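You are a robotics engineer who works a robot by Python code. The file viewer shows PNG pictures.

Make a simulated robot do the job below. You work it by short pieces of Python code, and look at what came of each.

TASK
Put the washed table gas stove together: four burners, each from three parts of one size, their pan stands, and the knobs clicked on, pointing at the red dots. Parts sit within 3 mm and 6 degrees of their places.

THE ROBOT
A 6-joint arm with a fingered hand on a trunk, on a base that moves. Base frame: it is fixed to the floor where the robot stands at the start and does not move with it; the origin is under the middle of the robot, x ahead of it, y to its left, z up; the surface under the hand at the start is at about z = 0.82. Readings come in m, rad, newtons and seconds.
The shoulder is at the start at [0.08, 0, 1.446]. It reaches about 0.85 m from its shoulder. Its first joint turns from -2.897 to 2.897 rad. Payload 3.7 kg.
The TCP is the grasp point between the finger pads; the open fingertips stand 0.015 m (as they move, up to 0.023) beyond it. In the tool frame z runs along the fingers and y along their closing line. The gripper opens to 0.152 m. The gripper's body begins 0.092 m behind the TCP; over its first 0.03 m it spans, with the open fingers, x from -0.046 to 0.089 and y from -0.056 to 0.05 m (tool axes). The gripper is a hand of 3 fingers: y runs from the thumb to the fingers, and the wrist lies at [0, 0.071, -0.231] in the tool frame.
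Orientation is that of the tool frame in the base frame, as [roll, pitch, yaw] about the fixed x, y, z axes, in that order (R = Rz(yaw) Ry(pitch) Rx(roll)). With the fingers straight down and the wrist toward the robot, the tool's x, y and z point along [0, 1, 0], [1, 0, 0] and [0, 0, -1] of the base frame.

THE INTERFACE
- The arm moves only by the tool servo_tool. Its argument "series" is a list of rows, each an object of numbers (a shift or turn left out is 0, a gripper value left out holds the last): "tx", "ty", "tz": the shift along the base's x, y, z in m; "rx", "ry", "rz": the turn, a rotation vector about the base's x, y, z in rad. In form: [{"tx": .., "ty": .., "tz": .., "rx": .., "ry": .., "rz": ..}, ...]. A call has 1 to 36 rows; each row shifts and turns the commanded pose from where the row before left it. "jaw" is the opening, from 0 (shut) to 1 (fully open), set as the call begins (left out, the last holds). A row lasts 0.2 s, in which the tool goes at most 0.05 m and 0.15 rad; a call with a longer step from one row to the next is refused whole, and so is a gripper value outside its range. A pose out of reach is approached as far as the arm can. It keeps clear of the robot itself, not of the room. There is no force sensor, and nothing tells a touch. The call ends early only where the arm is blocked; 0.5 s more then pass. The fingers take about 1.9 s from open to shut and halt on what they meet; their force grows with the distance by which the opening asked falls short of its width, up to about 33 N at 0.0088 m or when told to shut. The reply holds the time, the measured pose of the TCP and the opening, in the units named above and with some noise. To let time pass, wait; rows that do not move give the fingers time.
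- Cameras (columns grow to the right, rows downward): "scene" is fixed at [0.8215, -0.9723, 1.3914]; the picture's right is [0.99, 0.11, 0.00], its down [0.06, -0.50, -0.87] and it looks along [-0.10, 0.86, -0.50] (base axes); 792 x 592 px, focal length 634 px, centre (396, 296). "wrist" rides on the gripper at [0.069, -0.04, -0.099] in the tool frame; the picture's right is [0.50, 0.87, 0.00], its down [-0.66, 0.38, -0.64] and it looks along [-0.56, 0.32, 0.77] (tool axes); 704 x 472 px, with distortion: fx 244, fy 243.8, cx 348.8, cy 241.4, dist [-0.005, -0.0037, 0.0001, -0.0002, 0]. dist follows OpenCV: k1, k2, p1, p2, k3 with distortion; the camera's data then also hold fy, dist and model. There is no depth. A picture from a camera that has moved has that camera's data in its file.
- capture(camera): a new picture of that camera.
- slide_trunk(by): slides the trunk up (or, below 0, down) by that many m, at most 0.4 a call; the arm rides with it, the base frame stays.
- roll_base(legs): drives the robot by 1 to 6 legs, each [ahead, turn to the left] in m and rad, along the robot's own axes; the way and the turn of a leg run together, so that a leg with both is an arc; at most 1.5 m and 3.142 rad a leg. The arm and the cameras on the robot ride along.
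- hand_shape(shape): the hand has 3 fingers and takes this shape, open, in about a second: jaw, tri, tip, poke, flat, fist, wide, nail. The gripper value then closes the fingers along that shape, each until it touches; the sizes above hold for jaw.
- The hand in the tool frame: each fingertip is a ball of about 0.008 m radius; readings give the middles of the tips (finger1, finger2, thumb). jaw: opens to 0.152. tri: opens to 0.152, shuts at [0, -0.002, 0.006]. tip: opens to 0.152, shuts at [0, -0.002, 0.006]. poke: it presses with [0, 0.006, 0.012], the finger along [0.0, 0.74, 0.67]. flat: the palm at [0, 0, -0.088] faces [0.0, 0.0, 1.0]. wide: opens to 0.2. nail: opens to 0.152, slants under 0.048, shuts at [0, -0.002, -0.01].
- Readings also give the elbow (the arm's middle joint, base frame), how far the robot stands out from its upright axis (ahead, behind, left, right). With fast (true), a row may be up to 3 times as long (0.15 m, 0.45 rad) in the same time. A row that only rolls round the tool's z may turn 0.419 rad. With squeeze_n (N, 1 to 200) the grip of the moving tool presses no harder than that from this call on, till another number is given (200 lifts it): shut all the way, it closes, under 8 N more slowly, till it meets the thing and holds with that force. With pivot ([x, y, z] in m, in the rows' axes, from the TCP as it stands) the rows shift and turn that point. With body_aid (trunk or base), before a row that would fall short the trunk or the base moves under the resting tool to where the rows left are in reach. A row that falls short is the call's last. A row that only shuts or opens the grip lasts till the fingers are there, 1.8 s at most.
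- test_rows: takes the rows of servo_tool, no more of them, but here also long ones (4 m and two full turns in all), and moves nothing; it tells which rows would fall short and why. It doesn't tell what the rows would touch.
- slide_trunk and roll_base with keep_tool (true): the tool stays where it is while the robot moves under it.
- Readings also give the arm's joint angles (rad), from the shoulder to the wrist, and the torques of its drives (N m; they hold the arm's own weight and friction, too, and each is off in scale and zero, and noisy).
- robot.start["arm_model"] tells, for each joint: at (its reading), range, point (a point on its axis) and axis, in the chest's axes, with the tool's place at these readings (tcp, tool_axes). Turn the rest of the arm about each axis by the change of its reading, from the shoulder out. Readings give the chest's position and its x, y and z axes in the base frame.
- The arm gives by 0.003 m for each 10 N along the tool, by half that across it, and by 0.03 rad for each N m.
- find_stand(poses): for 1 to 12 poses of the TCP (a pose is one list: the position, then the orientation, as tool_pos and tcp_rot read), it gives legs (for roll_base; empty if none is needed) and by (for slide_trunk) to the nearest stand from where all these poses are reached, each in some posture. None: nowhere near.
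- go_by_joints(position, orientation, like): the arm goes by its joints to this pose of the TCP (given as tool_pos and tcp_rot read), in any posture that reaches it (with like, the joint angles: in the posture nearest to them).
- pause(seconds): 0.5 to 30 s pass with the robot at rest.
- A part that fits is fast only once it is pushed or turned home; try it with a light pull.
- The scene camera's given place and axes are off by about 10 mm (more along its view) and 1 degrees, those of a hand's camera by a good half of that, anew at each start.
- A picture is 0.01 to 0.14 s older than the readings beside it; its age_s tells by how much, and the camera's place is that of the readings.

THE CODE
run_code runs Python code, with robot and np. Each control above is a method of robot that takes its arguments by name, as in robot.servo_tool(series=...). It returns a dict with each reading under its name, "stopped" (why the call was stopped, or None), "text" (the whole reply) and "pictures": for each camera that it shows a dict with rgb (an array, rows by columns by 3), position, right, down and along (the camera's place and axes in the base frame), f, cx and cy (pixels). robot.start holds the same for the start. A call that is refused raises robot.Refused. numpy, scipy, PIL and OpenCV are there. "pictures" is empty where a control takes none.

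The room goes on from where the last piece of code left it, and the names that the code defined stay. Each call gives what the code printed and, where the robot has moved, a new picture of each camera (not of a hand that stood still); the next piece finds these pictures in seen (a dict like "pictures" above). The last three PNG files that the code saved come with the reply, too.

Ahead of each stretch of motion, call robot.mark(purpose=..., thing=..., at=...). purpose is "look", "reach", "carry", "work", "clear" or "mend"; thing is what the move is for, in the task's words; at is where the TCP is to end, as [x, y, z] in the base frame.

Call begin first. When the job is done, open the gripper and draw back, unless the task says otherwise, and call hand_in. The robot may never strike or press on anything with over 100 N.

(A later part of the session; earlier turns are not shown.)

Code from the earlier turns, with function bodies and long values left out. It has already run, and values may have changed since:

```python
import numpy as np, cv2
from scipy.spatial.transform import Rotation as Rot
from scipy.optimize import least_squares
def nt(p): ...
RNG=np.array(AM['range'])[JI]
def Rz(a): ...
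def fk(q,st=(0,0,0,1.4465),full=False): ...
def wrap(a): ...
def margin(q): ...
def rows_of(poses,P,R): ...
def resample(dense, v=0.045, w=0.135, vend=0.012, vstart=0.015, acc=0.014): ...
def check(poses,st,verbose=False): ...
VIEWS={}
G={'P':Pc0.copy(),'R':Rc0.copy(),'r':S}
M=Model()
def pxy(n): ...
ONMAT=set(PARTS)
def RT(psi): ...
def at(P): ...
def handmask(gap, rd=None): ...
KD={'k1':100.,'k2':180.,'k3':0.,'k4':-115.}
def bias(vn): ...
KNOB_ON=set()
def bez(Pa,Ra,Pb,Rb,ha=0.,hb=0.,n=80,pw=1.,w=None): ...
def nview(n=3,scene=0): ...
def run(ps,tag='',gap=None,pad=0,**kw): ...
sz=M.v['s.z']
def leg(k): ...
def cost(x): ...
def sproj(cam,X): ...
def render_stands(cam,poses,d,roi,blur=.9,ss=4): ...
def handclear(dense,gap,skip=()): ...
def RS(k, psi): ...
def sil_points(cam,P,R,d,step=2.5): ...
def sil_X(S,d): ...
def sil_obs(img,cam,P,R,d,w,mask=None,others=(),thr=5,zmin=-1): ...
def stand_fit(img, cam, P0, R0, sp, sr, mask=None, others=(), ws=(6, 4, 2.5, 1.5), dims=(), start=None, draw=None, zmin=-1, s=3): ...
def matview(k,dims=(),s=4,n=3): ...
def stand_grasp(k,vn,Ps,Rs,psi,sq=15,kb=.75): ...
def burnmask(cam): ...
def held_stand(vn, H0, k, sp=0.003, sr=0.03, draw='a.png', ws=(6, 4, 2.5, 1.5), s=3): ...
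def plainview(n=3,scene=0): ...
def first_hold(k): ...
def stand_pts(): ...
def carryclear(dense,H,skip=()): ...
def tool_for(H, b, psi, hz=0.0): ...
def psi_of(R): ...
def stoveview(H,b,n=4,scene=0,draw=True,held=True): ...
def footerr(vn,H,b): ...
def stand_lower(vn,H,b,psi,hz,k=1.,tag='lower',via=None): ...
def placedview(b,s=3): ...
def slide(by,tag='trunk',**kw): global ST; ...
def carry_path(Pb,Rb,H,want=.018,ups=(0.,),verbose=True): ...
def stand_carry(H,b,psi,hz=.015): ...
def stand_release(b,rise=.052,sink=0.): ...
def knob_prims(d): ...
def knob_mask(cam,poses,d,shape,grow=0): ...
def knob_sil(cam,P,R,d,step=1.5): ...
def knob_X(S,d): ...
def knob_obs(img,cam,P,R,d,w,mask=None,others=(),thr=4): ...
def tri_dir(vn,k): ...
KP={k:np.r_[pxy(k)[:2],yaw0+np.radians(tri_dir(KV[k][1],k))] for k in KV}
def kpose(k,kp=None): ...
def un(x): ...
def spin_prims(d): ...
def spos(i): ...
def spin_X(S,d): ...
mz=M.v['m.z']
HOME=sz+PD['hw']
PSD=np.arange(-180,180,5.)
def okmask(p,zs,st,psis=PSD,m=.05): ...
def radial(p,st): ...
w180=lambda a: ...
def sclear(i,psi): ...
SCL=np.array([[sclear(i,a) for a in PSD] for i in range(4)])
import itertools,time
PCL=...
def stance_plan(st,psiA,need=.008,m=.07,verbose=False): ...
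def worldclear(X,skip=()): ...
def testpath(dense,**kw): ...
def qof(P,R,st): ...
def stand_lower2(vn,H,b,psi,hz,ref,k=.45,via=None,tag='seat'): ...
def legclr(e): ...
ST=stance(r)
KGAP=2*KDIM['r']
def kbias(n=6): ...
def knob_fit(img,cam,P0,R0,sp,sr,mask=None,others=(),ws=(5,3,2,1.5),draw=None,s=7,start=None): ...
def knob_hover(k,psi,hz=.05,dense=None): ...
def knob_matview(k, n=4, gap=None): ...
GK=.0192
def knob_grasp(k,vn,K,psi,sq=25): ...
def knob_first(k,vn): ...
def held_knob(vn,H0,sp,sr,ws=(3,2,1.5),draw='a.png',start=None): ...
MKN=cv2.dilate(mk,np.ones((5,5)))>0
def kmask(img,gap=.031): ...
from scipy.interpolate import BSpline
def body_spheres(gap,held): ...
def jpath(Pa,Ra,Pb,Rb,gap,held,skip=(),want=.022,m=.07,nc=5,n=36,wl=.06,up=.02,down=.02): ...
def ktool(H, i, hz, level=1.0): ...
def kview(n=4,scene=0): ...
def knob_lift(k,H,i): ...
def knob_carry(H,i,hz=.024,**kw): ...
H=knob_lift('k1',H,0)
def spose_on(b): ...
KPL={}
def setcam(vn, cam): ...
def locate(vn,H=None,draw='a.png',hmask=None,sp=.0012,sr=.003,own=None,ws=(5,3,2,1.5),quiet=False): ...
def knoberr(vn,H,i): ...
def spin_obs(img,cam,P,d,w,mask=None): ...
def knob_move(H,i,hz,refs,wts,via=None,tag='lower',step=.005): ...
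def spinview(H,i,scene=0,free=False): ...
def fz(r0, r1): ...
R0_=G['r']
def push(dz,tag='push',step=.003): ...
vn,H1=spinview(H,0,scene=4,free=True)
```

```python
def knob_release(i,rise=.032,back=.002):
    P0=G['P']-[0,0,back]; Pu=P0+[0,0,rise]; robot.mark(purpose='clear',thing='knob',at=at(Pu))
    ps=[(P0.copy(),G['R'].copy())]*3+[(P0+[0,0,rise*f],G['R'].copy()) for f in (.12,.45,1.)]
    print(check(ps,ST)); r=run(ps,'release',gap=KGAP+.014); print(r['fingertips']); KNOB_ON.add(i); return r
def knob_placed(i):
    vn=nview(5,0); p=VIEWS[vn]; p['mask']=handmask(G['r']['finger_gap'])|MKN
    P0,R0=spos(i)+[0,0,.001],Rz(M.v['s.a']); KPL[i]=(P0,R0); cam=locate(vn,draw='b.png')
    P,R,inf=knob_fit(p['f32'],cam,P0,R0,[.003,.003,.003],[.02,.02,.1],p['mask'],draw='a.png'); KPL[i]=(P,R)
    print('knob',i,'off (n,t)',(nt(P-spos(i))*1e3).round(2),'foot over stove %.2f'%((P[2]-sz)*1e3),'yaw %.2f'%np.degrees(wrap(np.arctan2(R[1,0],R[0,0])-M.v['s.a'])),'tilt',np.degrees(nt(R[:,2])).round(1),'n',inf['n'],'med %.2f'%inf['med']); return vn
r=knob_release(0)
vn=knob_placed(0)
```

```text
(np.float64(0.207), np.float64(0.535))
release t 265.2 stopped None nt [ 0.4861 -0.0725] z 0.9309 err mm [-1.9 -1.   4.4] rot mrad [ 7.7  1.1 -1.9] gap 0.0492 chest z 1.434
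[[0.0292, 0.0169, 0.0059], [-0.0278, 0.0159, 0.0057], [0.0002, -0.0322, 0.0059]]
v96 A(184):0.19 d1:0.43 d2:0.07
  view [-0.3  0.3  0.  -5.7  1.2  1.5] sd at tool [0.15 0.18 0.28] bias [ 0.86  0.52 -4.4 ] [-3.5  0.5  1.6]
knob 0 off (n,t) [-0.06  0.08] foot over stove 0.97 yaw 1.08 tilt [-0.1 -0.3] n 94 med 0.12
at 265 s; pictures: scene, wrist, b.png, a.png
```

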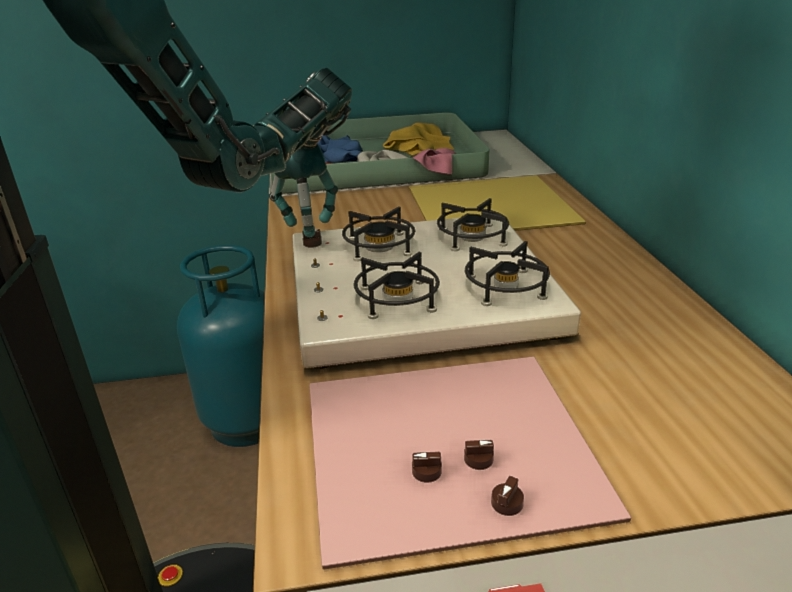

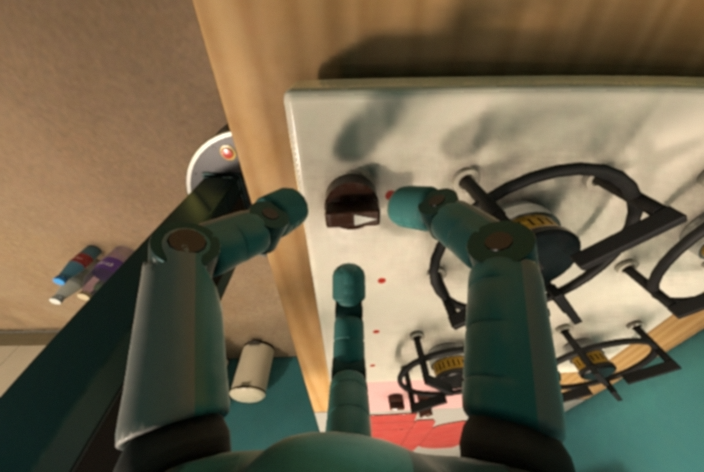

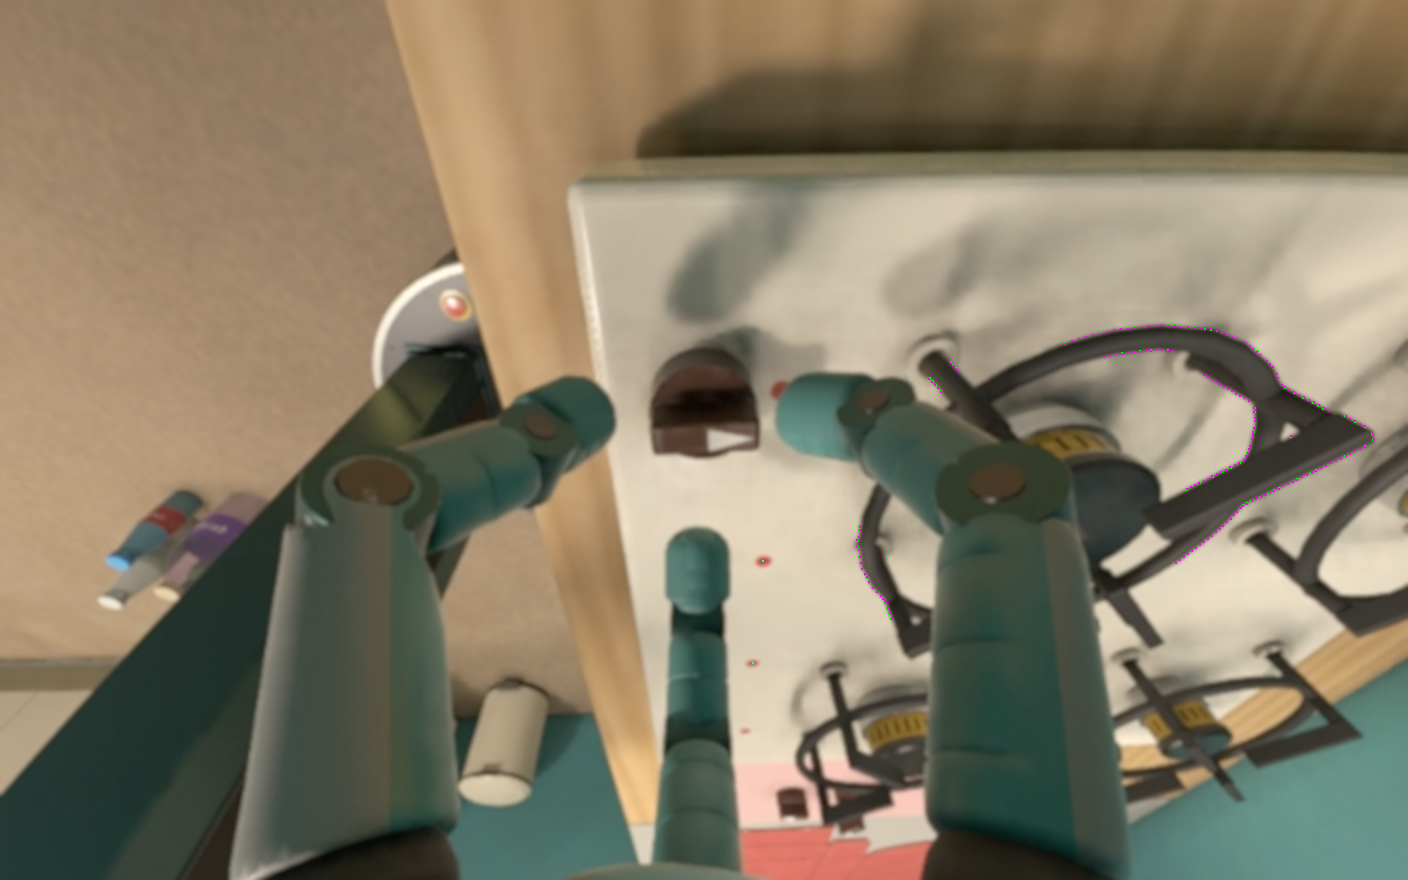

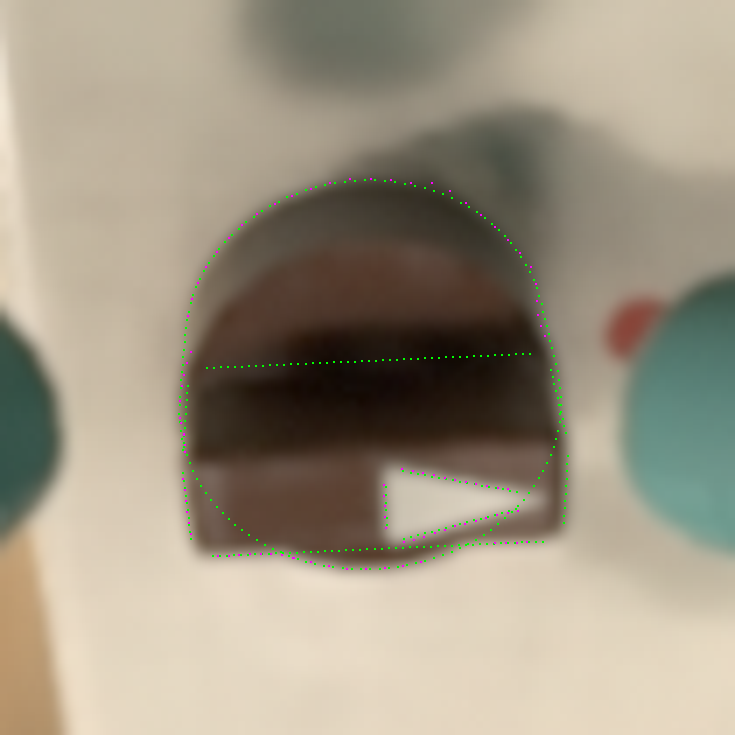

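```python
def plan_rest(st,psi0,r0,need=.008,m=.07,top=6):
    opt={}; ks=sorted(ONMAT); sp=[i for i in range(4) if i not in KNOB_ON]
    for k in ks:
        okp=okmask(pxy(k),(mz+GK,mz+GK+.035),st,m=m); rk=radial(pxy(k),st)
        for i in sp:
            pl=PSD-KD[k]; oks=np.all([okmask(spos(i),(HOME+GK-.01,HOME+GK+.032),st,pl+e,m-.02) for e in (-4,0,4)],0); ri=radial(spos(i),st)
            sc=np.interp(w180(pl),PSD,SCL[i],period=360); opt[k,i]=(okp&oks&(sc>need),w180(PSD-rk),w180(pl-ri),rk,ri)
    mv=lambda a,ra,b,rb:np.abs((b+rb)-(a+ra))+60*(a*b<0); res=[]
    for order in itertools.permutations(ks):
        okc={k:np.all([PCL[k,o]>need for o in order[j+1:]]+[np.ones(72,bool)],0) for j,k in enumerate(order)}
        for asg in itertools.permutations(sp):
            cost=np.array([0.]); pb=np.array([w180(psi0-r0)]); pr=r0; back=[]; good=True
            for k,i in zip(order,asg):
                ok,a,b,rk,ri=opt[k,i]; idx=np.where(ok&okc[k])[0]
                if not len(idx): good=False; break
                C=cost[:,None]+mv(pb[:,None],pr,a[idx][None],rk); j=C.argmin(0); cost=C.min(0)+mv(a[idx],rk,b[idx],ri); back.append((idx,j)); pb=b[idx]; pr=ri
            if good:
                j=cost.argmin(); sol=[]
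                for (idx,jj),k,i in zip(back[::-1],order[::-1],asg[::-1]): q=idx[j]; sol.append((k,i,int(PSD[q]),round(float(w180(PSD[q]-KD[k]))),PSD[idx].astype(int).tolist())); j=jj[j]
                res.append((cost.min(),sol[::-1]))
    for c_,s_ in sorted(res,key=lambda a:a[0])[:top]: print(round(c_),s_)
plan_rest(ST,psi_of(G['R']),radial(G['P'],ST))
```

```text
619 [('k4', 2, 55, -174, [55, 60, 65, 70, 75, 80, 110, 115, 120, 125, 130, 135]), ('k2', 1, 100, -72, [100, 105]), ('k3', 3, -90, -82, [-115, -110, -105, -100, -95, -90, 125, 130, 135, 140, 145])]
776 [('k2', 1, 100, -72, [100, 105]), ('k3', 3, -90, -82, [-115, -110, -105, -100, -95, -90, 125, 130, 135, 140, 145]), ('k4', 2, 55, -174, [55, 60, 65, 70, 75, 80, 110, 115, 120, 125, 130, 135, 140])]
789 [('k2', 1, 100, -72, [100, 105]), ('k4', 2, 55, -174, [55, 60, 65, 70, 75, 80, 110, 115, 120, 125, 130, 135]), ('k3', 3, 145, 153, [-115, -110, -105, -100, -95, -90, 125, 130, 135, 140, 145])]
978 [('k2', 1, 100, -72, [100, 105]), ('k4', 3, 125, -104, [125, 130, 135]), ('k3', 2, -105, -97, [-180, -175, -170, -165, -160, -130, -125, -120, -115, -110, -105, -100, -95, -90, 140, 145])]
1000 [('k2', 1, 100, -72, [100, 105]), ('k3', 2, 140, 148, [-180, -175, -170, -165, -160, -115, -110, -105, -100, -95, -90, 140, 145]), ('k4', 3, 140, -89, [125, 130, 135, 140])]
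1027 [('k4', 3, 125, -104, [125, 130, 135]), ('k2', 1, 100, -72, [100, 105]), ('k3', 2, -90, -82, [-180, -175, -170, -165, -160, -130, -125, -120, -115, -110, -105, -100, -95, -90, 140, 145])]
at 265 s; pictures: none, as the robot has not moved
```

```python
def jpath(Pa,Ra,Pb,Rb,gap,held,skip=(),want=.025,m=.07,nc=4,n=40,wl=.06,up=.015,down=.02,wlean=.012):
    qa,qb=qof(Pa,Ra,ST),qof(Pb,Rb,ST); F=body_spheres(gap,held); z=np.array([0,0,1.])
    qa1,qb1=qof(Pa+z*up,Ra,ST),qof(Pb+z*down,Rb,ST)
    K=nc+4; kn=np.r_[[0]*3,np.linspace(0,1,K-2),[1]*3]; Bm=lambda s:BSpline.design_matrix(np.clip(s,0,1-1e-9),kn,3).toarray()
    f=np.linspace(0,1,nc+2)[1:-1,None]; B=Bm(np.linspace(0,1,n)); ctrl=lambda x:np.r_[[qa],[qa1],x.reshape(-1,6),[qb1],[qb]]
    def poses(Q): o=[fk(q,ST)[:2] for q in Q]; return np.array([a for a,b in o]),np.array([b for a,b in o])
    def clr(P,R): X=np.einsum('nij,kj->nki',R,F[:,:3])+P[:,None]; return (worldclear(X.reshape(-1,3),skip).reshape(len(P),-1)-F[:,3]).min(1)
    c0,c1=clr(np.array([Pa,Pb]),np.array([Ra,Rb])); ma=min(m,margin(qa).min()-.005,margin(qb).min()-.005)
    def rs(x):
        Q=B@ctrl(x); P,R=poses(Q); dP=np.diff(P,axis=0); dR=Rot.from_matrix(R[1:]@R[:-1].transpose(0,2,1)).as_rotvec()
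        need=np.minimum(want,np.minimum(c0-.001+.2*np.linalg.norm(P-Pa,axis=1),c1-.001+.2*np.linalg.norm(P-Pb,axis=1)))
        mg=np.minimum(Q-RNG[:,0],RNG[:,1]-Q); mg[:,2]=np.minimum(mg[:,2],Q[:,2]-.3)
        return np.r_[dP.ravel(),wl*dR.ravel(),3*np.diff(dP,axis=0).ravel(),2*wl*np.diff(dR,axis=0).ravel(),wlean*R[:,:2,2].ravel(),2*np.maximum(need-clr(P,R),0),np.maximum(ma-mg,0).ravel()]
    best=None
    for lift in (.12,.3):
        C0=qa1+(qb1-qa1)*f; C0[:,1]+=lift*4*f[:,0]*(1-f[:,0]); C0[:,4]=np.maximum(C0[:,4],RNG[4,0]+.1)
        o=least_squares(rs,C0.ravel(),max_nfev=45,x_scale=.1,ftol=1e-4)
        if best is None or o.cost<best.cost: best=o
    Q=Bm(np.linspace(0,1,120))@ctrl(best.x); P,R=poses(Q); cl=clr(P,R)
    P=P+np.linspace(Pa-P[0],Pb-P[-1],120); lean=np.degrees(np.arccos(-R[:,2,2])); ln=np.linalg.norm(np.diff(P,axis=0),axis=1).sum()
    print('len %.3f'%ln,'direct %.3f'%np.linalg.norm(Pb-Pa),'top %.3f'%P[:,2].max(),'lean %.0f'%lean.max(),'margin %.3f'%np.minimum(Q-RNG[:,0],RNG[:,1]-Q).min(),'clear',(cl[::8]*1e3).round().astype(int),int(cl[-1]*1e3),'min mid %.0f'%(cl[20:-20].min()*1e3))
    print([np.r_[nt(p_),p_[2]].round(3).tolist() for p_ in P[::12]])
    d=[(P[i],R[i]) for i in range(120)]; d[0]=(Pa,Ra); d[-1]=(Pb,Rb); return d
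def kbias(n=6):
    ks=[q for q in VIEWS if q in M.cams and int(q[1:])>=G['b0'] and q not in G.get('loaded',())][-n:]
    return np.mean([bias(q)[0] for q in ks],0),Rot.from_rotvec(np.mean([Rot.from_matrix(bias(q)[1]).as_rotvec() for q in ks],0)).as_matrix()
G['loaded']={'v87','v92','v93','v94','v95'}
print(kbias()[0]*1e3)
psi=57; dP,dR=kbias(); Ph=pxy('k4')+[0,0,mz+.05]+dP*[.5,.5,1]; Rh=RT(psi)
t0=time.time(); d=jpath(G['P'],G['R'],Ph,Rh,KGAP+.015,False); print(time.time()-t0)
ps=resample(d,vend=.006); print(len(ps),robot.test_rows(series=rows_of(ps,G['P'],G['R']))['text'][:100])
```

```text
[ 0.2141  0.0376 -3.4208]
len 0.683 direct 0.655 top 0.973 lean 44 margin 0.065 clear [ 7 13 24 24 46 31 30 21 43 66 72 54 31 25 17] 10 min mid 21
[[0.488, -0.072, 0.926], [0.495, -0.103, 0.943], [0.505, -0.176, 0.953], [0.519, -0.254, 0.963], [0.54, -0.329, 0.972], [0.568, -0.404, 0.968], [0.594, -0.476, 0.949], [0.619, -0.543, 0.927], [0.645, -0.614, 0.908], [0.667, -0.677, 0.892]]
16.472086668014526
22 every row is in reach
fingertips at the last pose, as now bent (base frame): [[0.826, -0.444, 0.87],
at 265 s; pictures: scene, wrist
```

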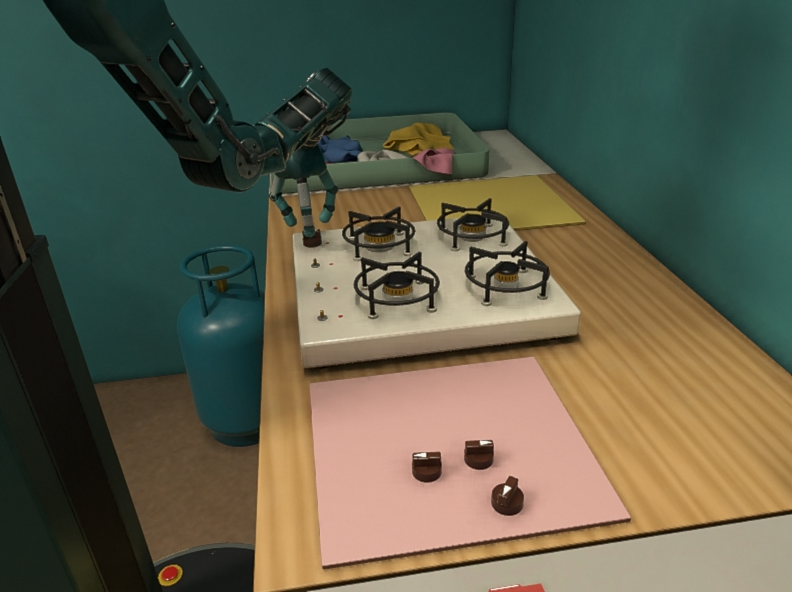

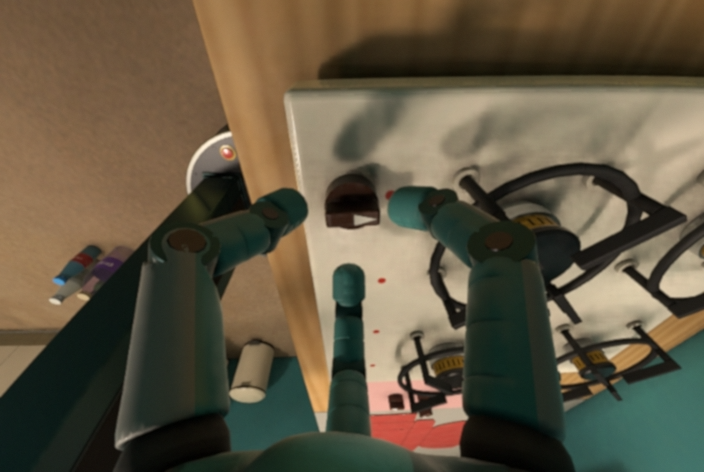

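```python
robot.mark(purpose='reach',thing='knob',at=at(pxy('k4')+[0,0,mz+GK]))
r=run(ps,'hover',gap=KGAP+.015); print(r['fingertips'])
vn,K=knob_matview('k4')
```

```text
hover t 270.4 stopped None nt [ 0.6742 -0.6999] z 0.8758 err mm [ 2.1 -1.4  3.1] rot mrad [-3.3  5.1 -4.5] gap 0.0495 chest z 1.434
[[0.0292, 0.0169, 0.0059], [-0.0278, 0.0159, 0.0057], [0.0002, -0.0322, 0.0059]]
v97 k4 shift [-0.82 -0.27  0.41] rot [ 0.09 -0.03 -0.04] n 98 med 0.16 sd [0.19 0.08 0.34 0.21 0.19 0.66]
v97 k2 shift [-0.9  -0.33  1.23] rot [-0.08 -0.16  0.28] n 175 med 0.10 sd [0.05 0.07 0.14 0.09 0.14 0.24]
knob - tool [ -3.5   0.4 -51.7] bias [-2.4  0.4 -5.5] [ 3.1 -5.8  2.4]
at 270 s; pictures: scene, wrist, a.png
```

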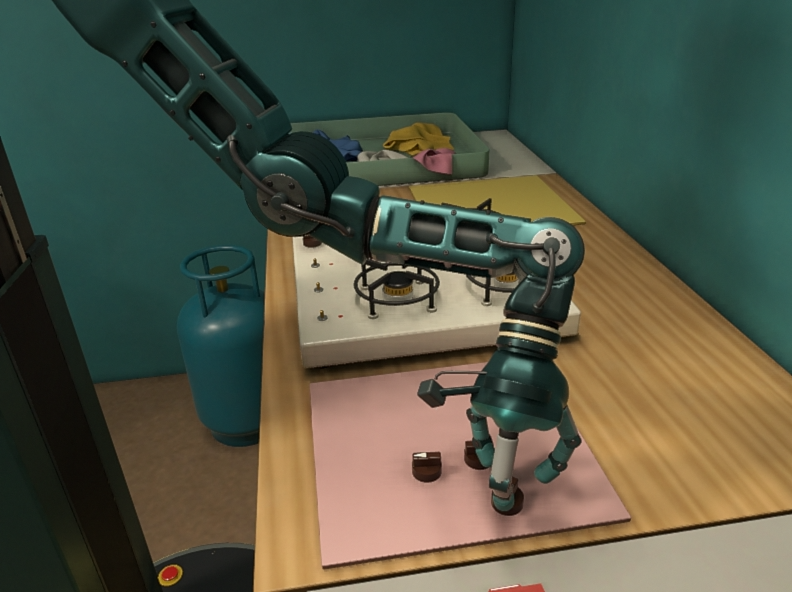

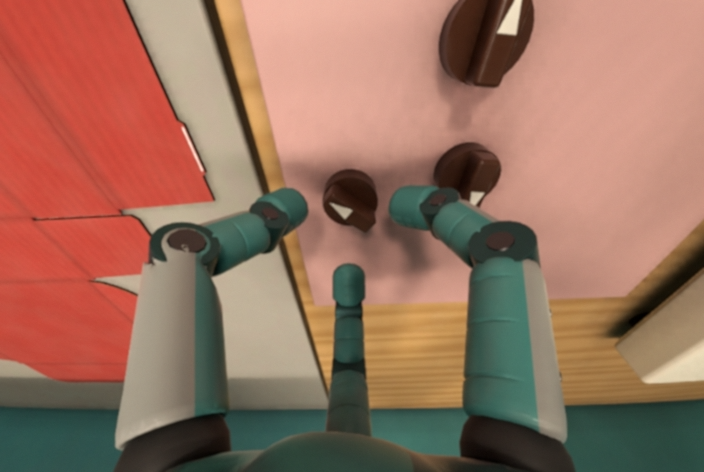

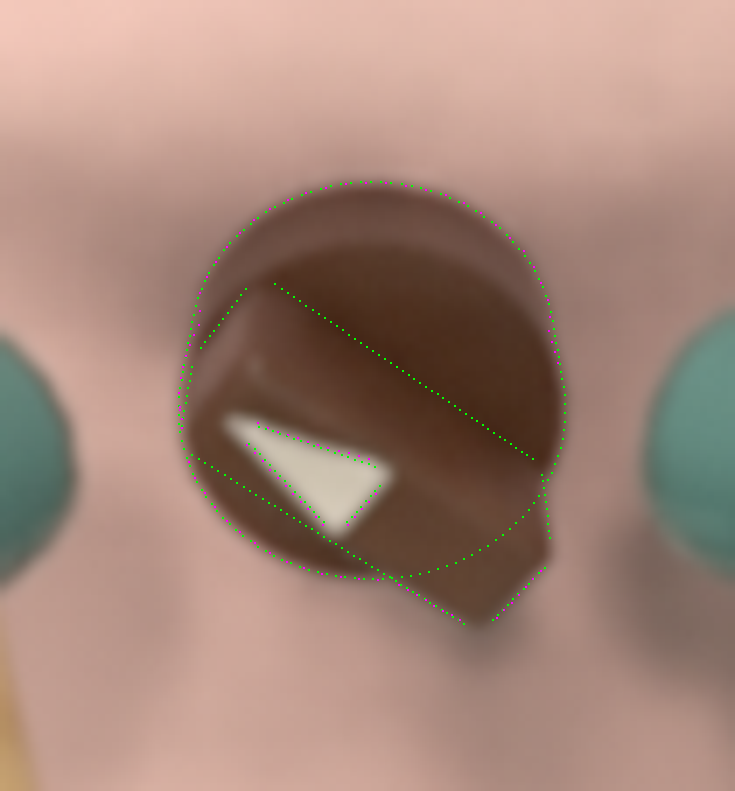

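```python
GK=.0196
def knob_grasp(k,vn,K,psi,sq=25,kk=.75):
    dP,dR=bias(vn); mP,mR=kbias(); b=kk*dP+(1-kk)*mP; b[2]=.3*dP[2]+.7*-.003
    Pg=K[0]+[0,0,GK]+b; Rg=Rot.from_rotvec(kk*Rot.from_matrix(dR).as_rotvec()+(1-kk)*Rot.from_matrix(mR).as_rotvec()).as_matrix()@RT(psi)
    KP[k]=np.r_[K[0][:2],np.arctan2(K[1][1,0],K[1][0,0])]
    dense=bez(G['P'],G['R'],Pg,Rg,0,.6*(G['P'][2]-Pg[2]))
    print('clear',(handclear([(p_-b,R_) for p_,R_ in dense[::8]+dense[-1:]],KGAP+.015,skip=(k,))*1e3).round())
    ps=resample(dense,v=.014,vend=.004,vstart=.008,acc=.005); print(len(ps),check(ps,ST))
    run(ps,'down'); r=run([],'shut',gap=0,pad=1,squeeze_n=sq); print(r['fingertips']); return r
r=knob_grasp('k4',vn,K,psi)
vn=nview(4,0); H=knob_first('k4',vn); G['loaded'].add(vn)
```

```text
clear [29. 28. 27. 25. 24. 22. 19. 15. 11.  7.  2.]
4 (np.float64(0.43), np.float64(0.591))
down t 271.8 stopped None nt [ 0.67   -0.6974] z 0.8459 err mm [ 0.3 -0.6  3.6] rot mrad [-7.9  2.7 -5.1] gap 0.0495 chest z 1.434
shut t 273.1 stopped None nt [ 0.6699 -0.6973] z 0.8457 err mm [ 0.2 -0.5  3.4] rot mrad [-7.9  2.7 -5.1] gap 0.0303 chest z 1.434
[[0.0203, 0.0119, 0.0059], [-0.0194, 0.0114, 0.0052], [0.0003, -0.0188, 0.0057]]
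   k2 shift [0.66 0.48 0.49] sd z 0.08 258
mat dz 0.49 foot by mat 19.72
v98 held [ 0.38  2.19 18.68] moved [ 0.38  2.19 -1.03] [ 0.33 -1.61 -0.49] tilt in hand [1.5  0.26] n 104 med 0.16 sd [0.19 0.16 0.26 0.56 0.35 0.67] tips [0.6 2.9]
v98 held [ 0.2   2.42 19.16] moved [ 0.2   2.42 -0.56] [ 0.17 -1.16 -0.8 ] tilt in hand [1.05 0.1 ] n 105 med 0.20 sd [0.16 0.14 0.22 0.42 0.36 0.62] tips [0.6 2.9]
at 273 s; pictures: scene, wrist, b.png, a.png
```

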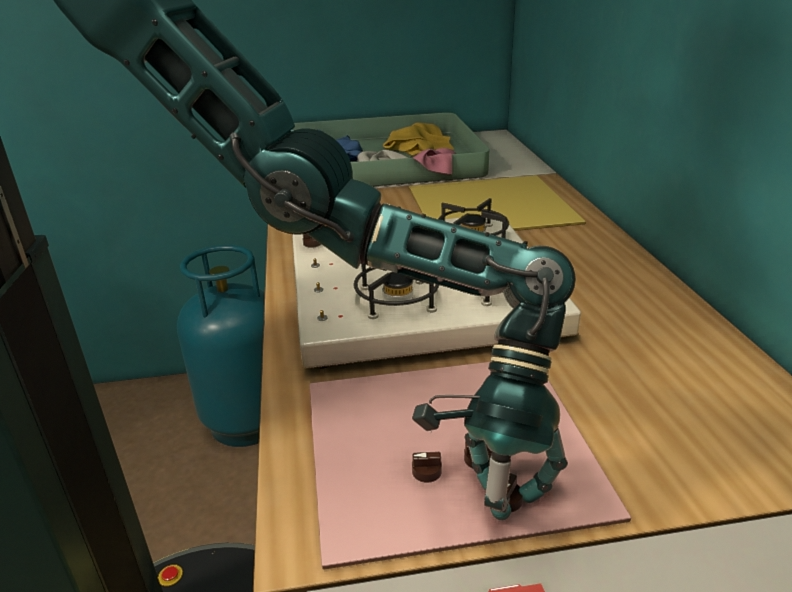

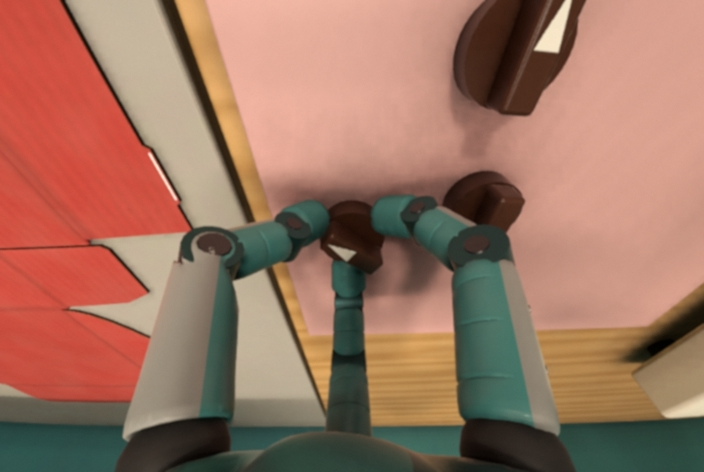

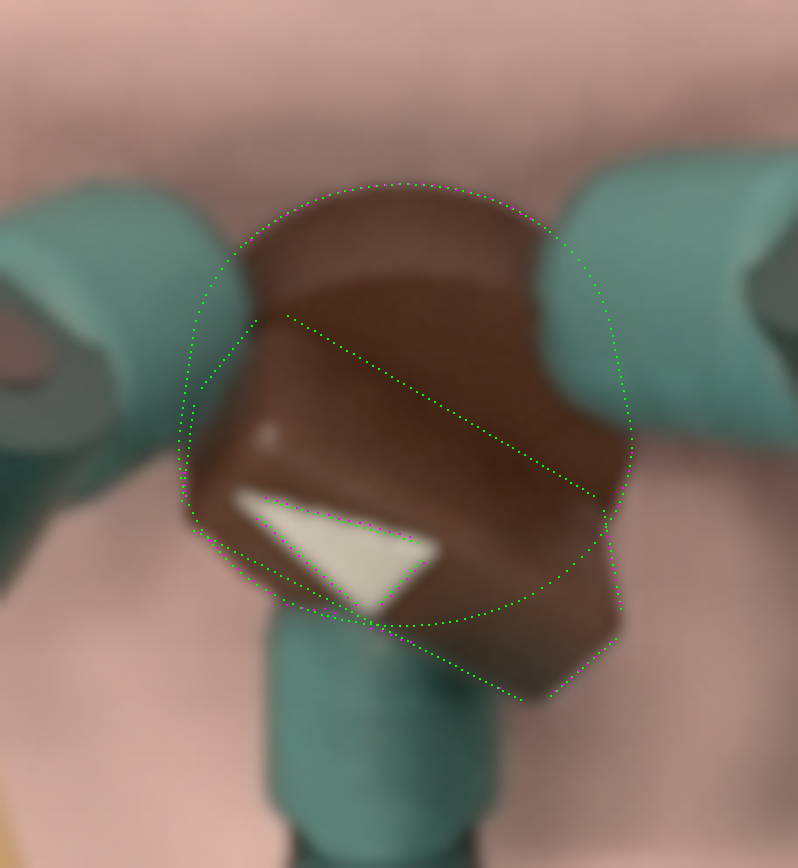

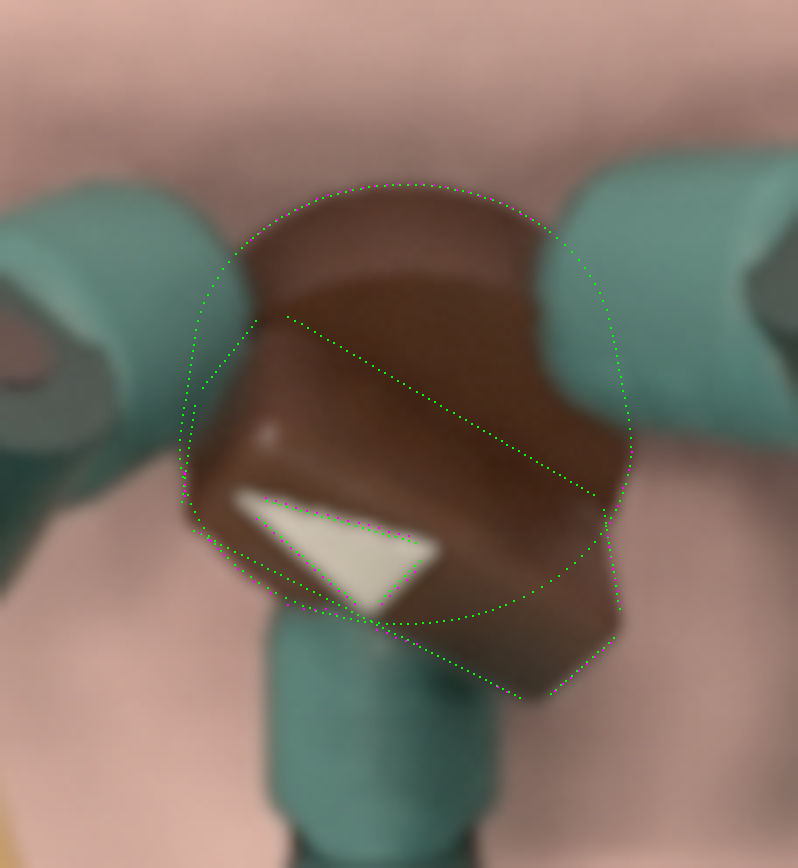

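```python
H=knob_lift('k4',H,2)
def knob_carry_plan(H,i,hz=.024,**kw):
    Ph,Rh=ktool(H,i,hz); dP,dR=kbias(); Ph=Ph+dP*[.5,.5,1]; print('psi',psi_of(Rh))
    d=jpath(G['P'],G['R'],Ph,Rh,KGAP,True,**kw); ps=resample(d,v=.04,w=.135,vstart=.012,vend=.004,acc=.011); print(len(ps),check(ps,ST),robot.test_rows(series=rows_of(ps,G['P'],G['R']))['text'][:60]); return ps
ps=knob_carry_plan(H,2)
```

```text
lift t 274.1 stopped None nt [ 0.6696 -0.6964] z 0.8670 err mm [-0.4  0.3  4.7] rot mrad [-6.3  1.2 -6.1] gap 0.0303 chest z 1.434
[[0.0203, 0.0119, 0.0059], [-0.0194, 0.0114, 0.0052], [0.0003, -0.0188, 0.0057]]
v99 held [ 0.37  2.28 18.76] moved [ 0.16 -0.13 -0.4 ] [ 0.16 -0.33  0.11] tilt in hand [1.37 0.27] n 105 med 0.11 sd [0.18 0.16 0.23 0.52 0.32 0.6 ] tips [0.6 2.9]
psi -173.37971875584276
len 0.510 direct 0.483 top 0.945 lean 5 margin 0.145 clear [16 28 24 28 38 55 75 65 42 30 28 26 28 27 21] 6 min mid 23
[[0.67, -0.697, 0.862], [0.661, -0.677, 0.884], [0.638, -0.633, 0.901], [0.612, -0.583, 0.912], [0.588, -0.531, 0.922], [0.562, -0.478, 0.93], [0.538, -0.426, 0.938], [0.516, -0.375, 0.943], [0.5, -0.322, 0.944], [0.494, -0.272, 0.938]]
20 (np.float64(0.145), np.float64(0.568)) every row is in reach
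fingertips at the last pose, as now be
at 274 s; pictures: scene, wrist, c.png
```

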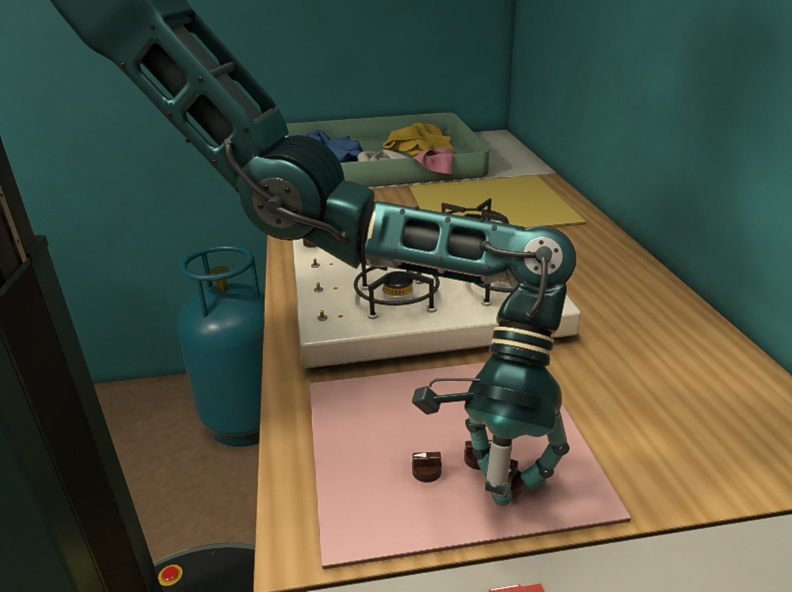

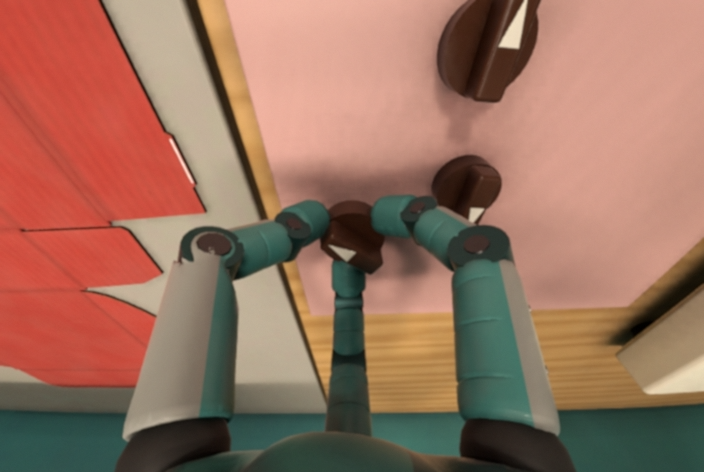

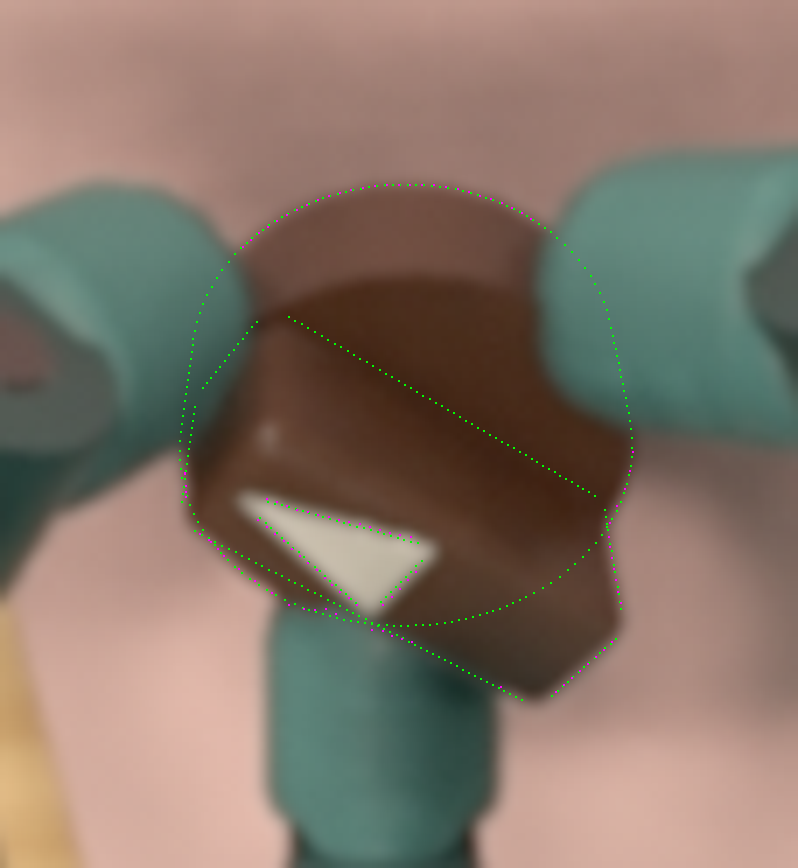

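```python
r=run(ps,'carry'); print(r['fingertips'])
vn,H1=spinview(H,2,scene=0); KV0=[vn]
```

```text
carry t 278.5 stopped None nt [ 0.4946 -0.2498] z 0.9231 err mm [0.4 1.4 3.8] rot mrad [ -2.7 -11.3  -4.5] gap 0.0301 chest z 1.434
[[0.02, 0.0111, 0.0065], [-0.0194, 0.0114, 0.0052], [0.0003, -0.0188, 0.0057]]
v100 held [ 0.22  2.21 18.82] moved [-0.15 -0.07  0.07] [ 0.23  0.37 -0.  ] tilt in hand [1.  0.5] n 93 med 0.15 sd [0.15 0.13 0.18 0.35 0.27 0.47] tips [0.2 2.7]
v100 A(191):0.41 C(270):0.39 s1(44):0.20 s3(70):0.48 d2:0.32 d3:0.12
  view [ 1.3  0.4 -0.7 -3.7  3.1  0. ] sd at tool [0.03 0.04 0.08] bias [-0.92 -1.38 -4.79] [9.6 7.5 5.7]
  KNOB - spindle (n,t mm) [1.27 0.93] foot over washer 25.03 yaw err -0.33 tilt (n,t) [-0.25  0.65]
at 278 s; pictures: scene, wrist, a.png, b.png
```

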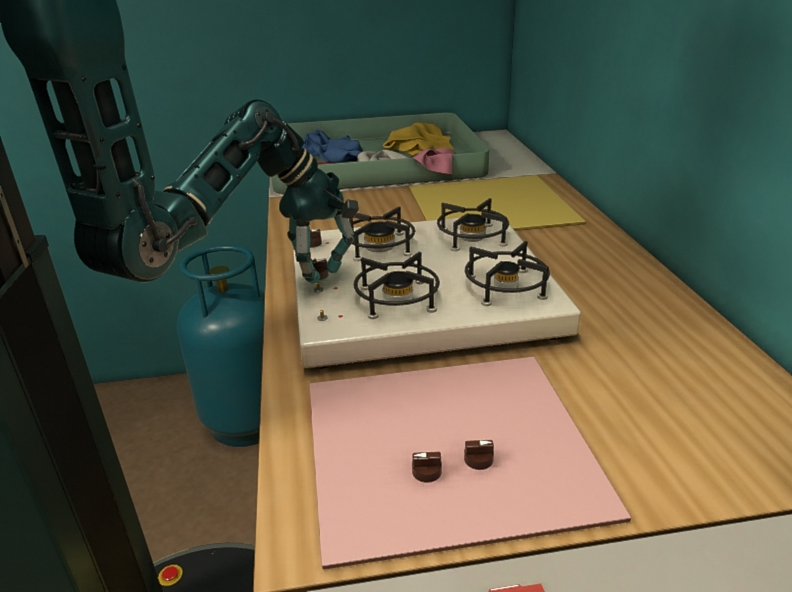

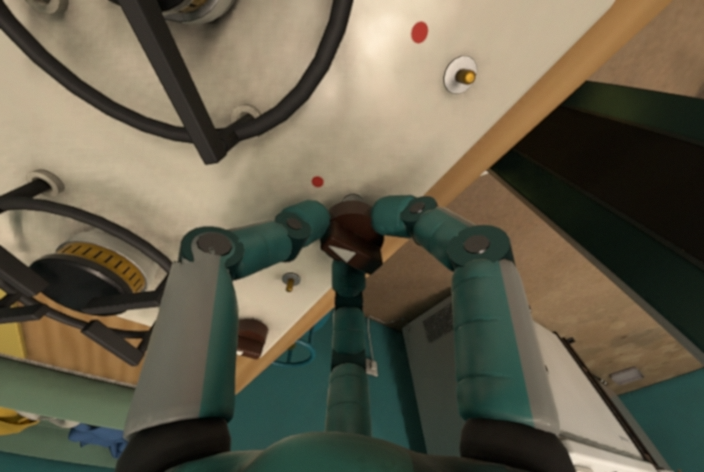

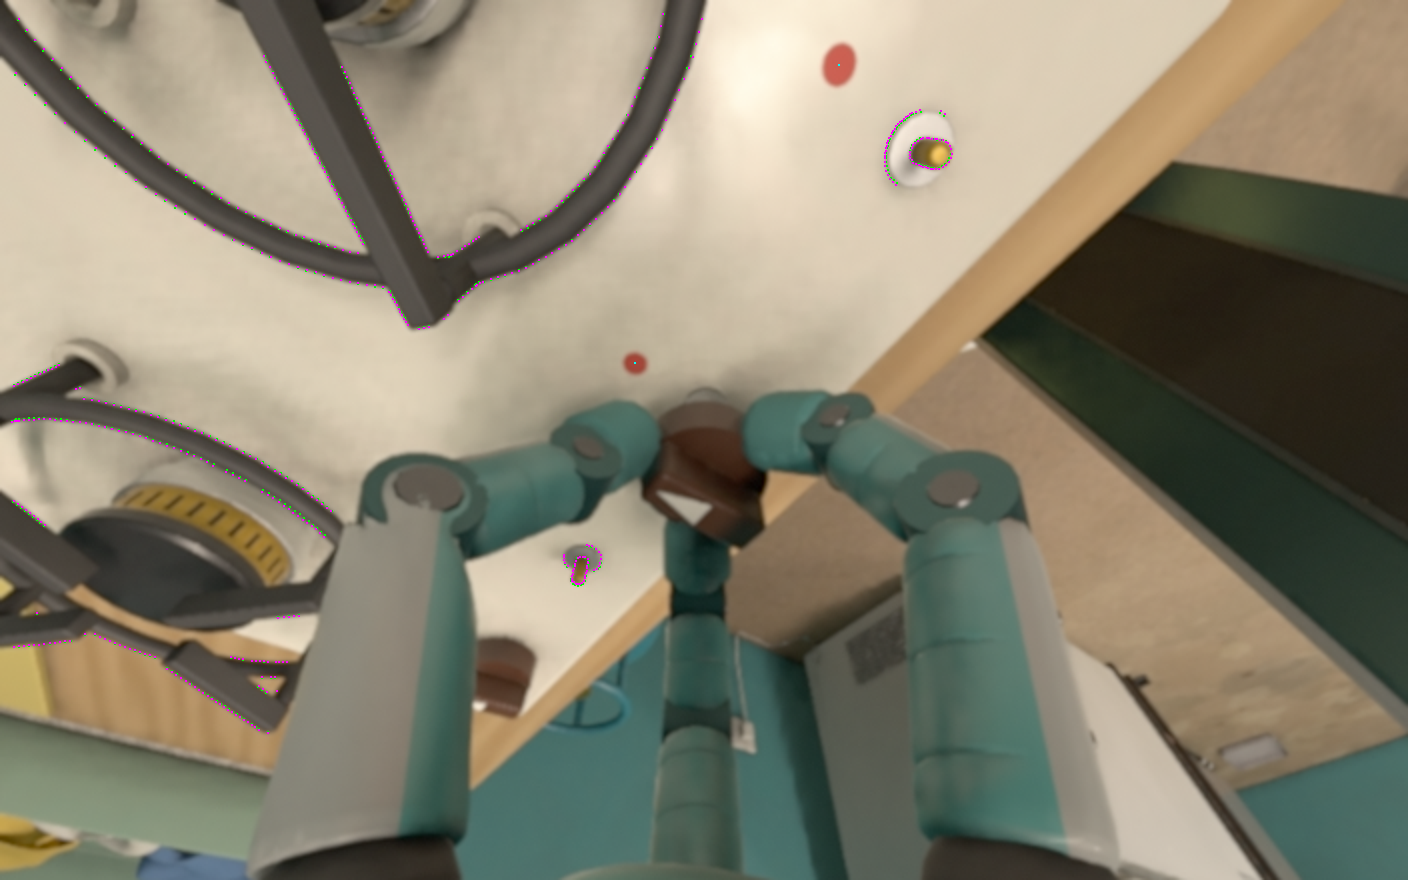

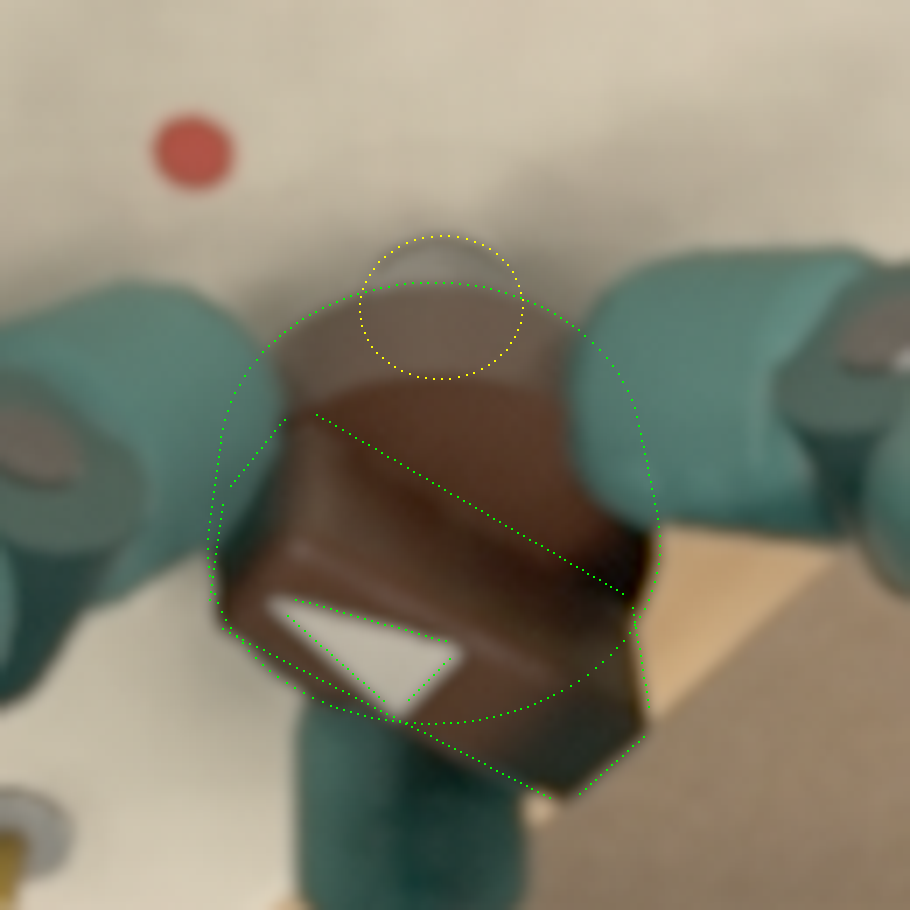

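```python
def knob_move2(H,i,hz,dP,dRv,tag='lower',step=.005):
    P,R=ktool(H,i,hz); Pg,Rg=P+dP,Rot.from_rotvec(dRv).as_matrix()@R; drop=G['P'][2]-Pg[2]
    ps=resample(bez(G['P'],G['R'],Pg,Rg,0,.5*max(drop,1e-4)),v=.006,vend=.002,vstart=.004,acc=.002)
    print('bias used',(dP*1e3).round(2),'move',((Pg-G['P'])*1e3).round(2),(Rot.from_matrix(Rg@G['R'].T).as_rotvec()*1e3).round(1),len(ps)); return run(ps,tag)
bv=lambda q:(bias(q)[0],Rot.from_matrix(bias(q)[1]).as_rotvec())
b,w=bv(vn); r=knob_move2(H,2,.0138,b*[.7,.7,1]+[0,0,.0004],w*.7)
vn,H1=spinview(H,2); KV0.append(vn)
```

```text
bias used [-0.64 -0.97 -4.39] move [ -0.53  -1.02 -10.82] [6.7 5.3 4. ] 3
lower t 279.6 stopped None nt [ 0.4944 -0.2519] z 0.9111 err mm [1.4 0.4 2.7] rot mrad [ -3.2  -6.  -11.7] gap 0.0298 chest z 1.434
v101 held [ 0.28  2.09 18.87] moved [-0.09 -0.19  0.11] [ 0.3   0.55 -0.15] tilt in hand [0.83 0.57] n 89 med 0.13 sd [0.14 0.13 0.18 0.35 0.27 0.47] tips [0.2 2.7]
v101 A(164):0.34 C(257):0.44 s1(53):0.22 s3(85):0.44 d2:0.58 d3:0.08
  view [ 0.4  0.9 -0.4 -3.6  4.4 -0.1] sd at tool [0.03 0.03 0.07] bias [-1.32 -0.64 -3.55] [ 7.7  0.7 10.3]
  KNOB - spindle (n,t mm) [ 0.46 -0.49] foot over washer 12.97 yaw err -0.36 tilt (n,t) [ 0.26 -0.03]
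at 280 s; pictures: scene, wrist, a.png, b.png
```

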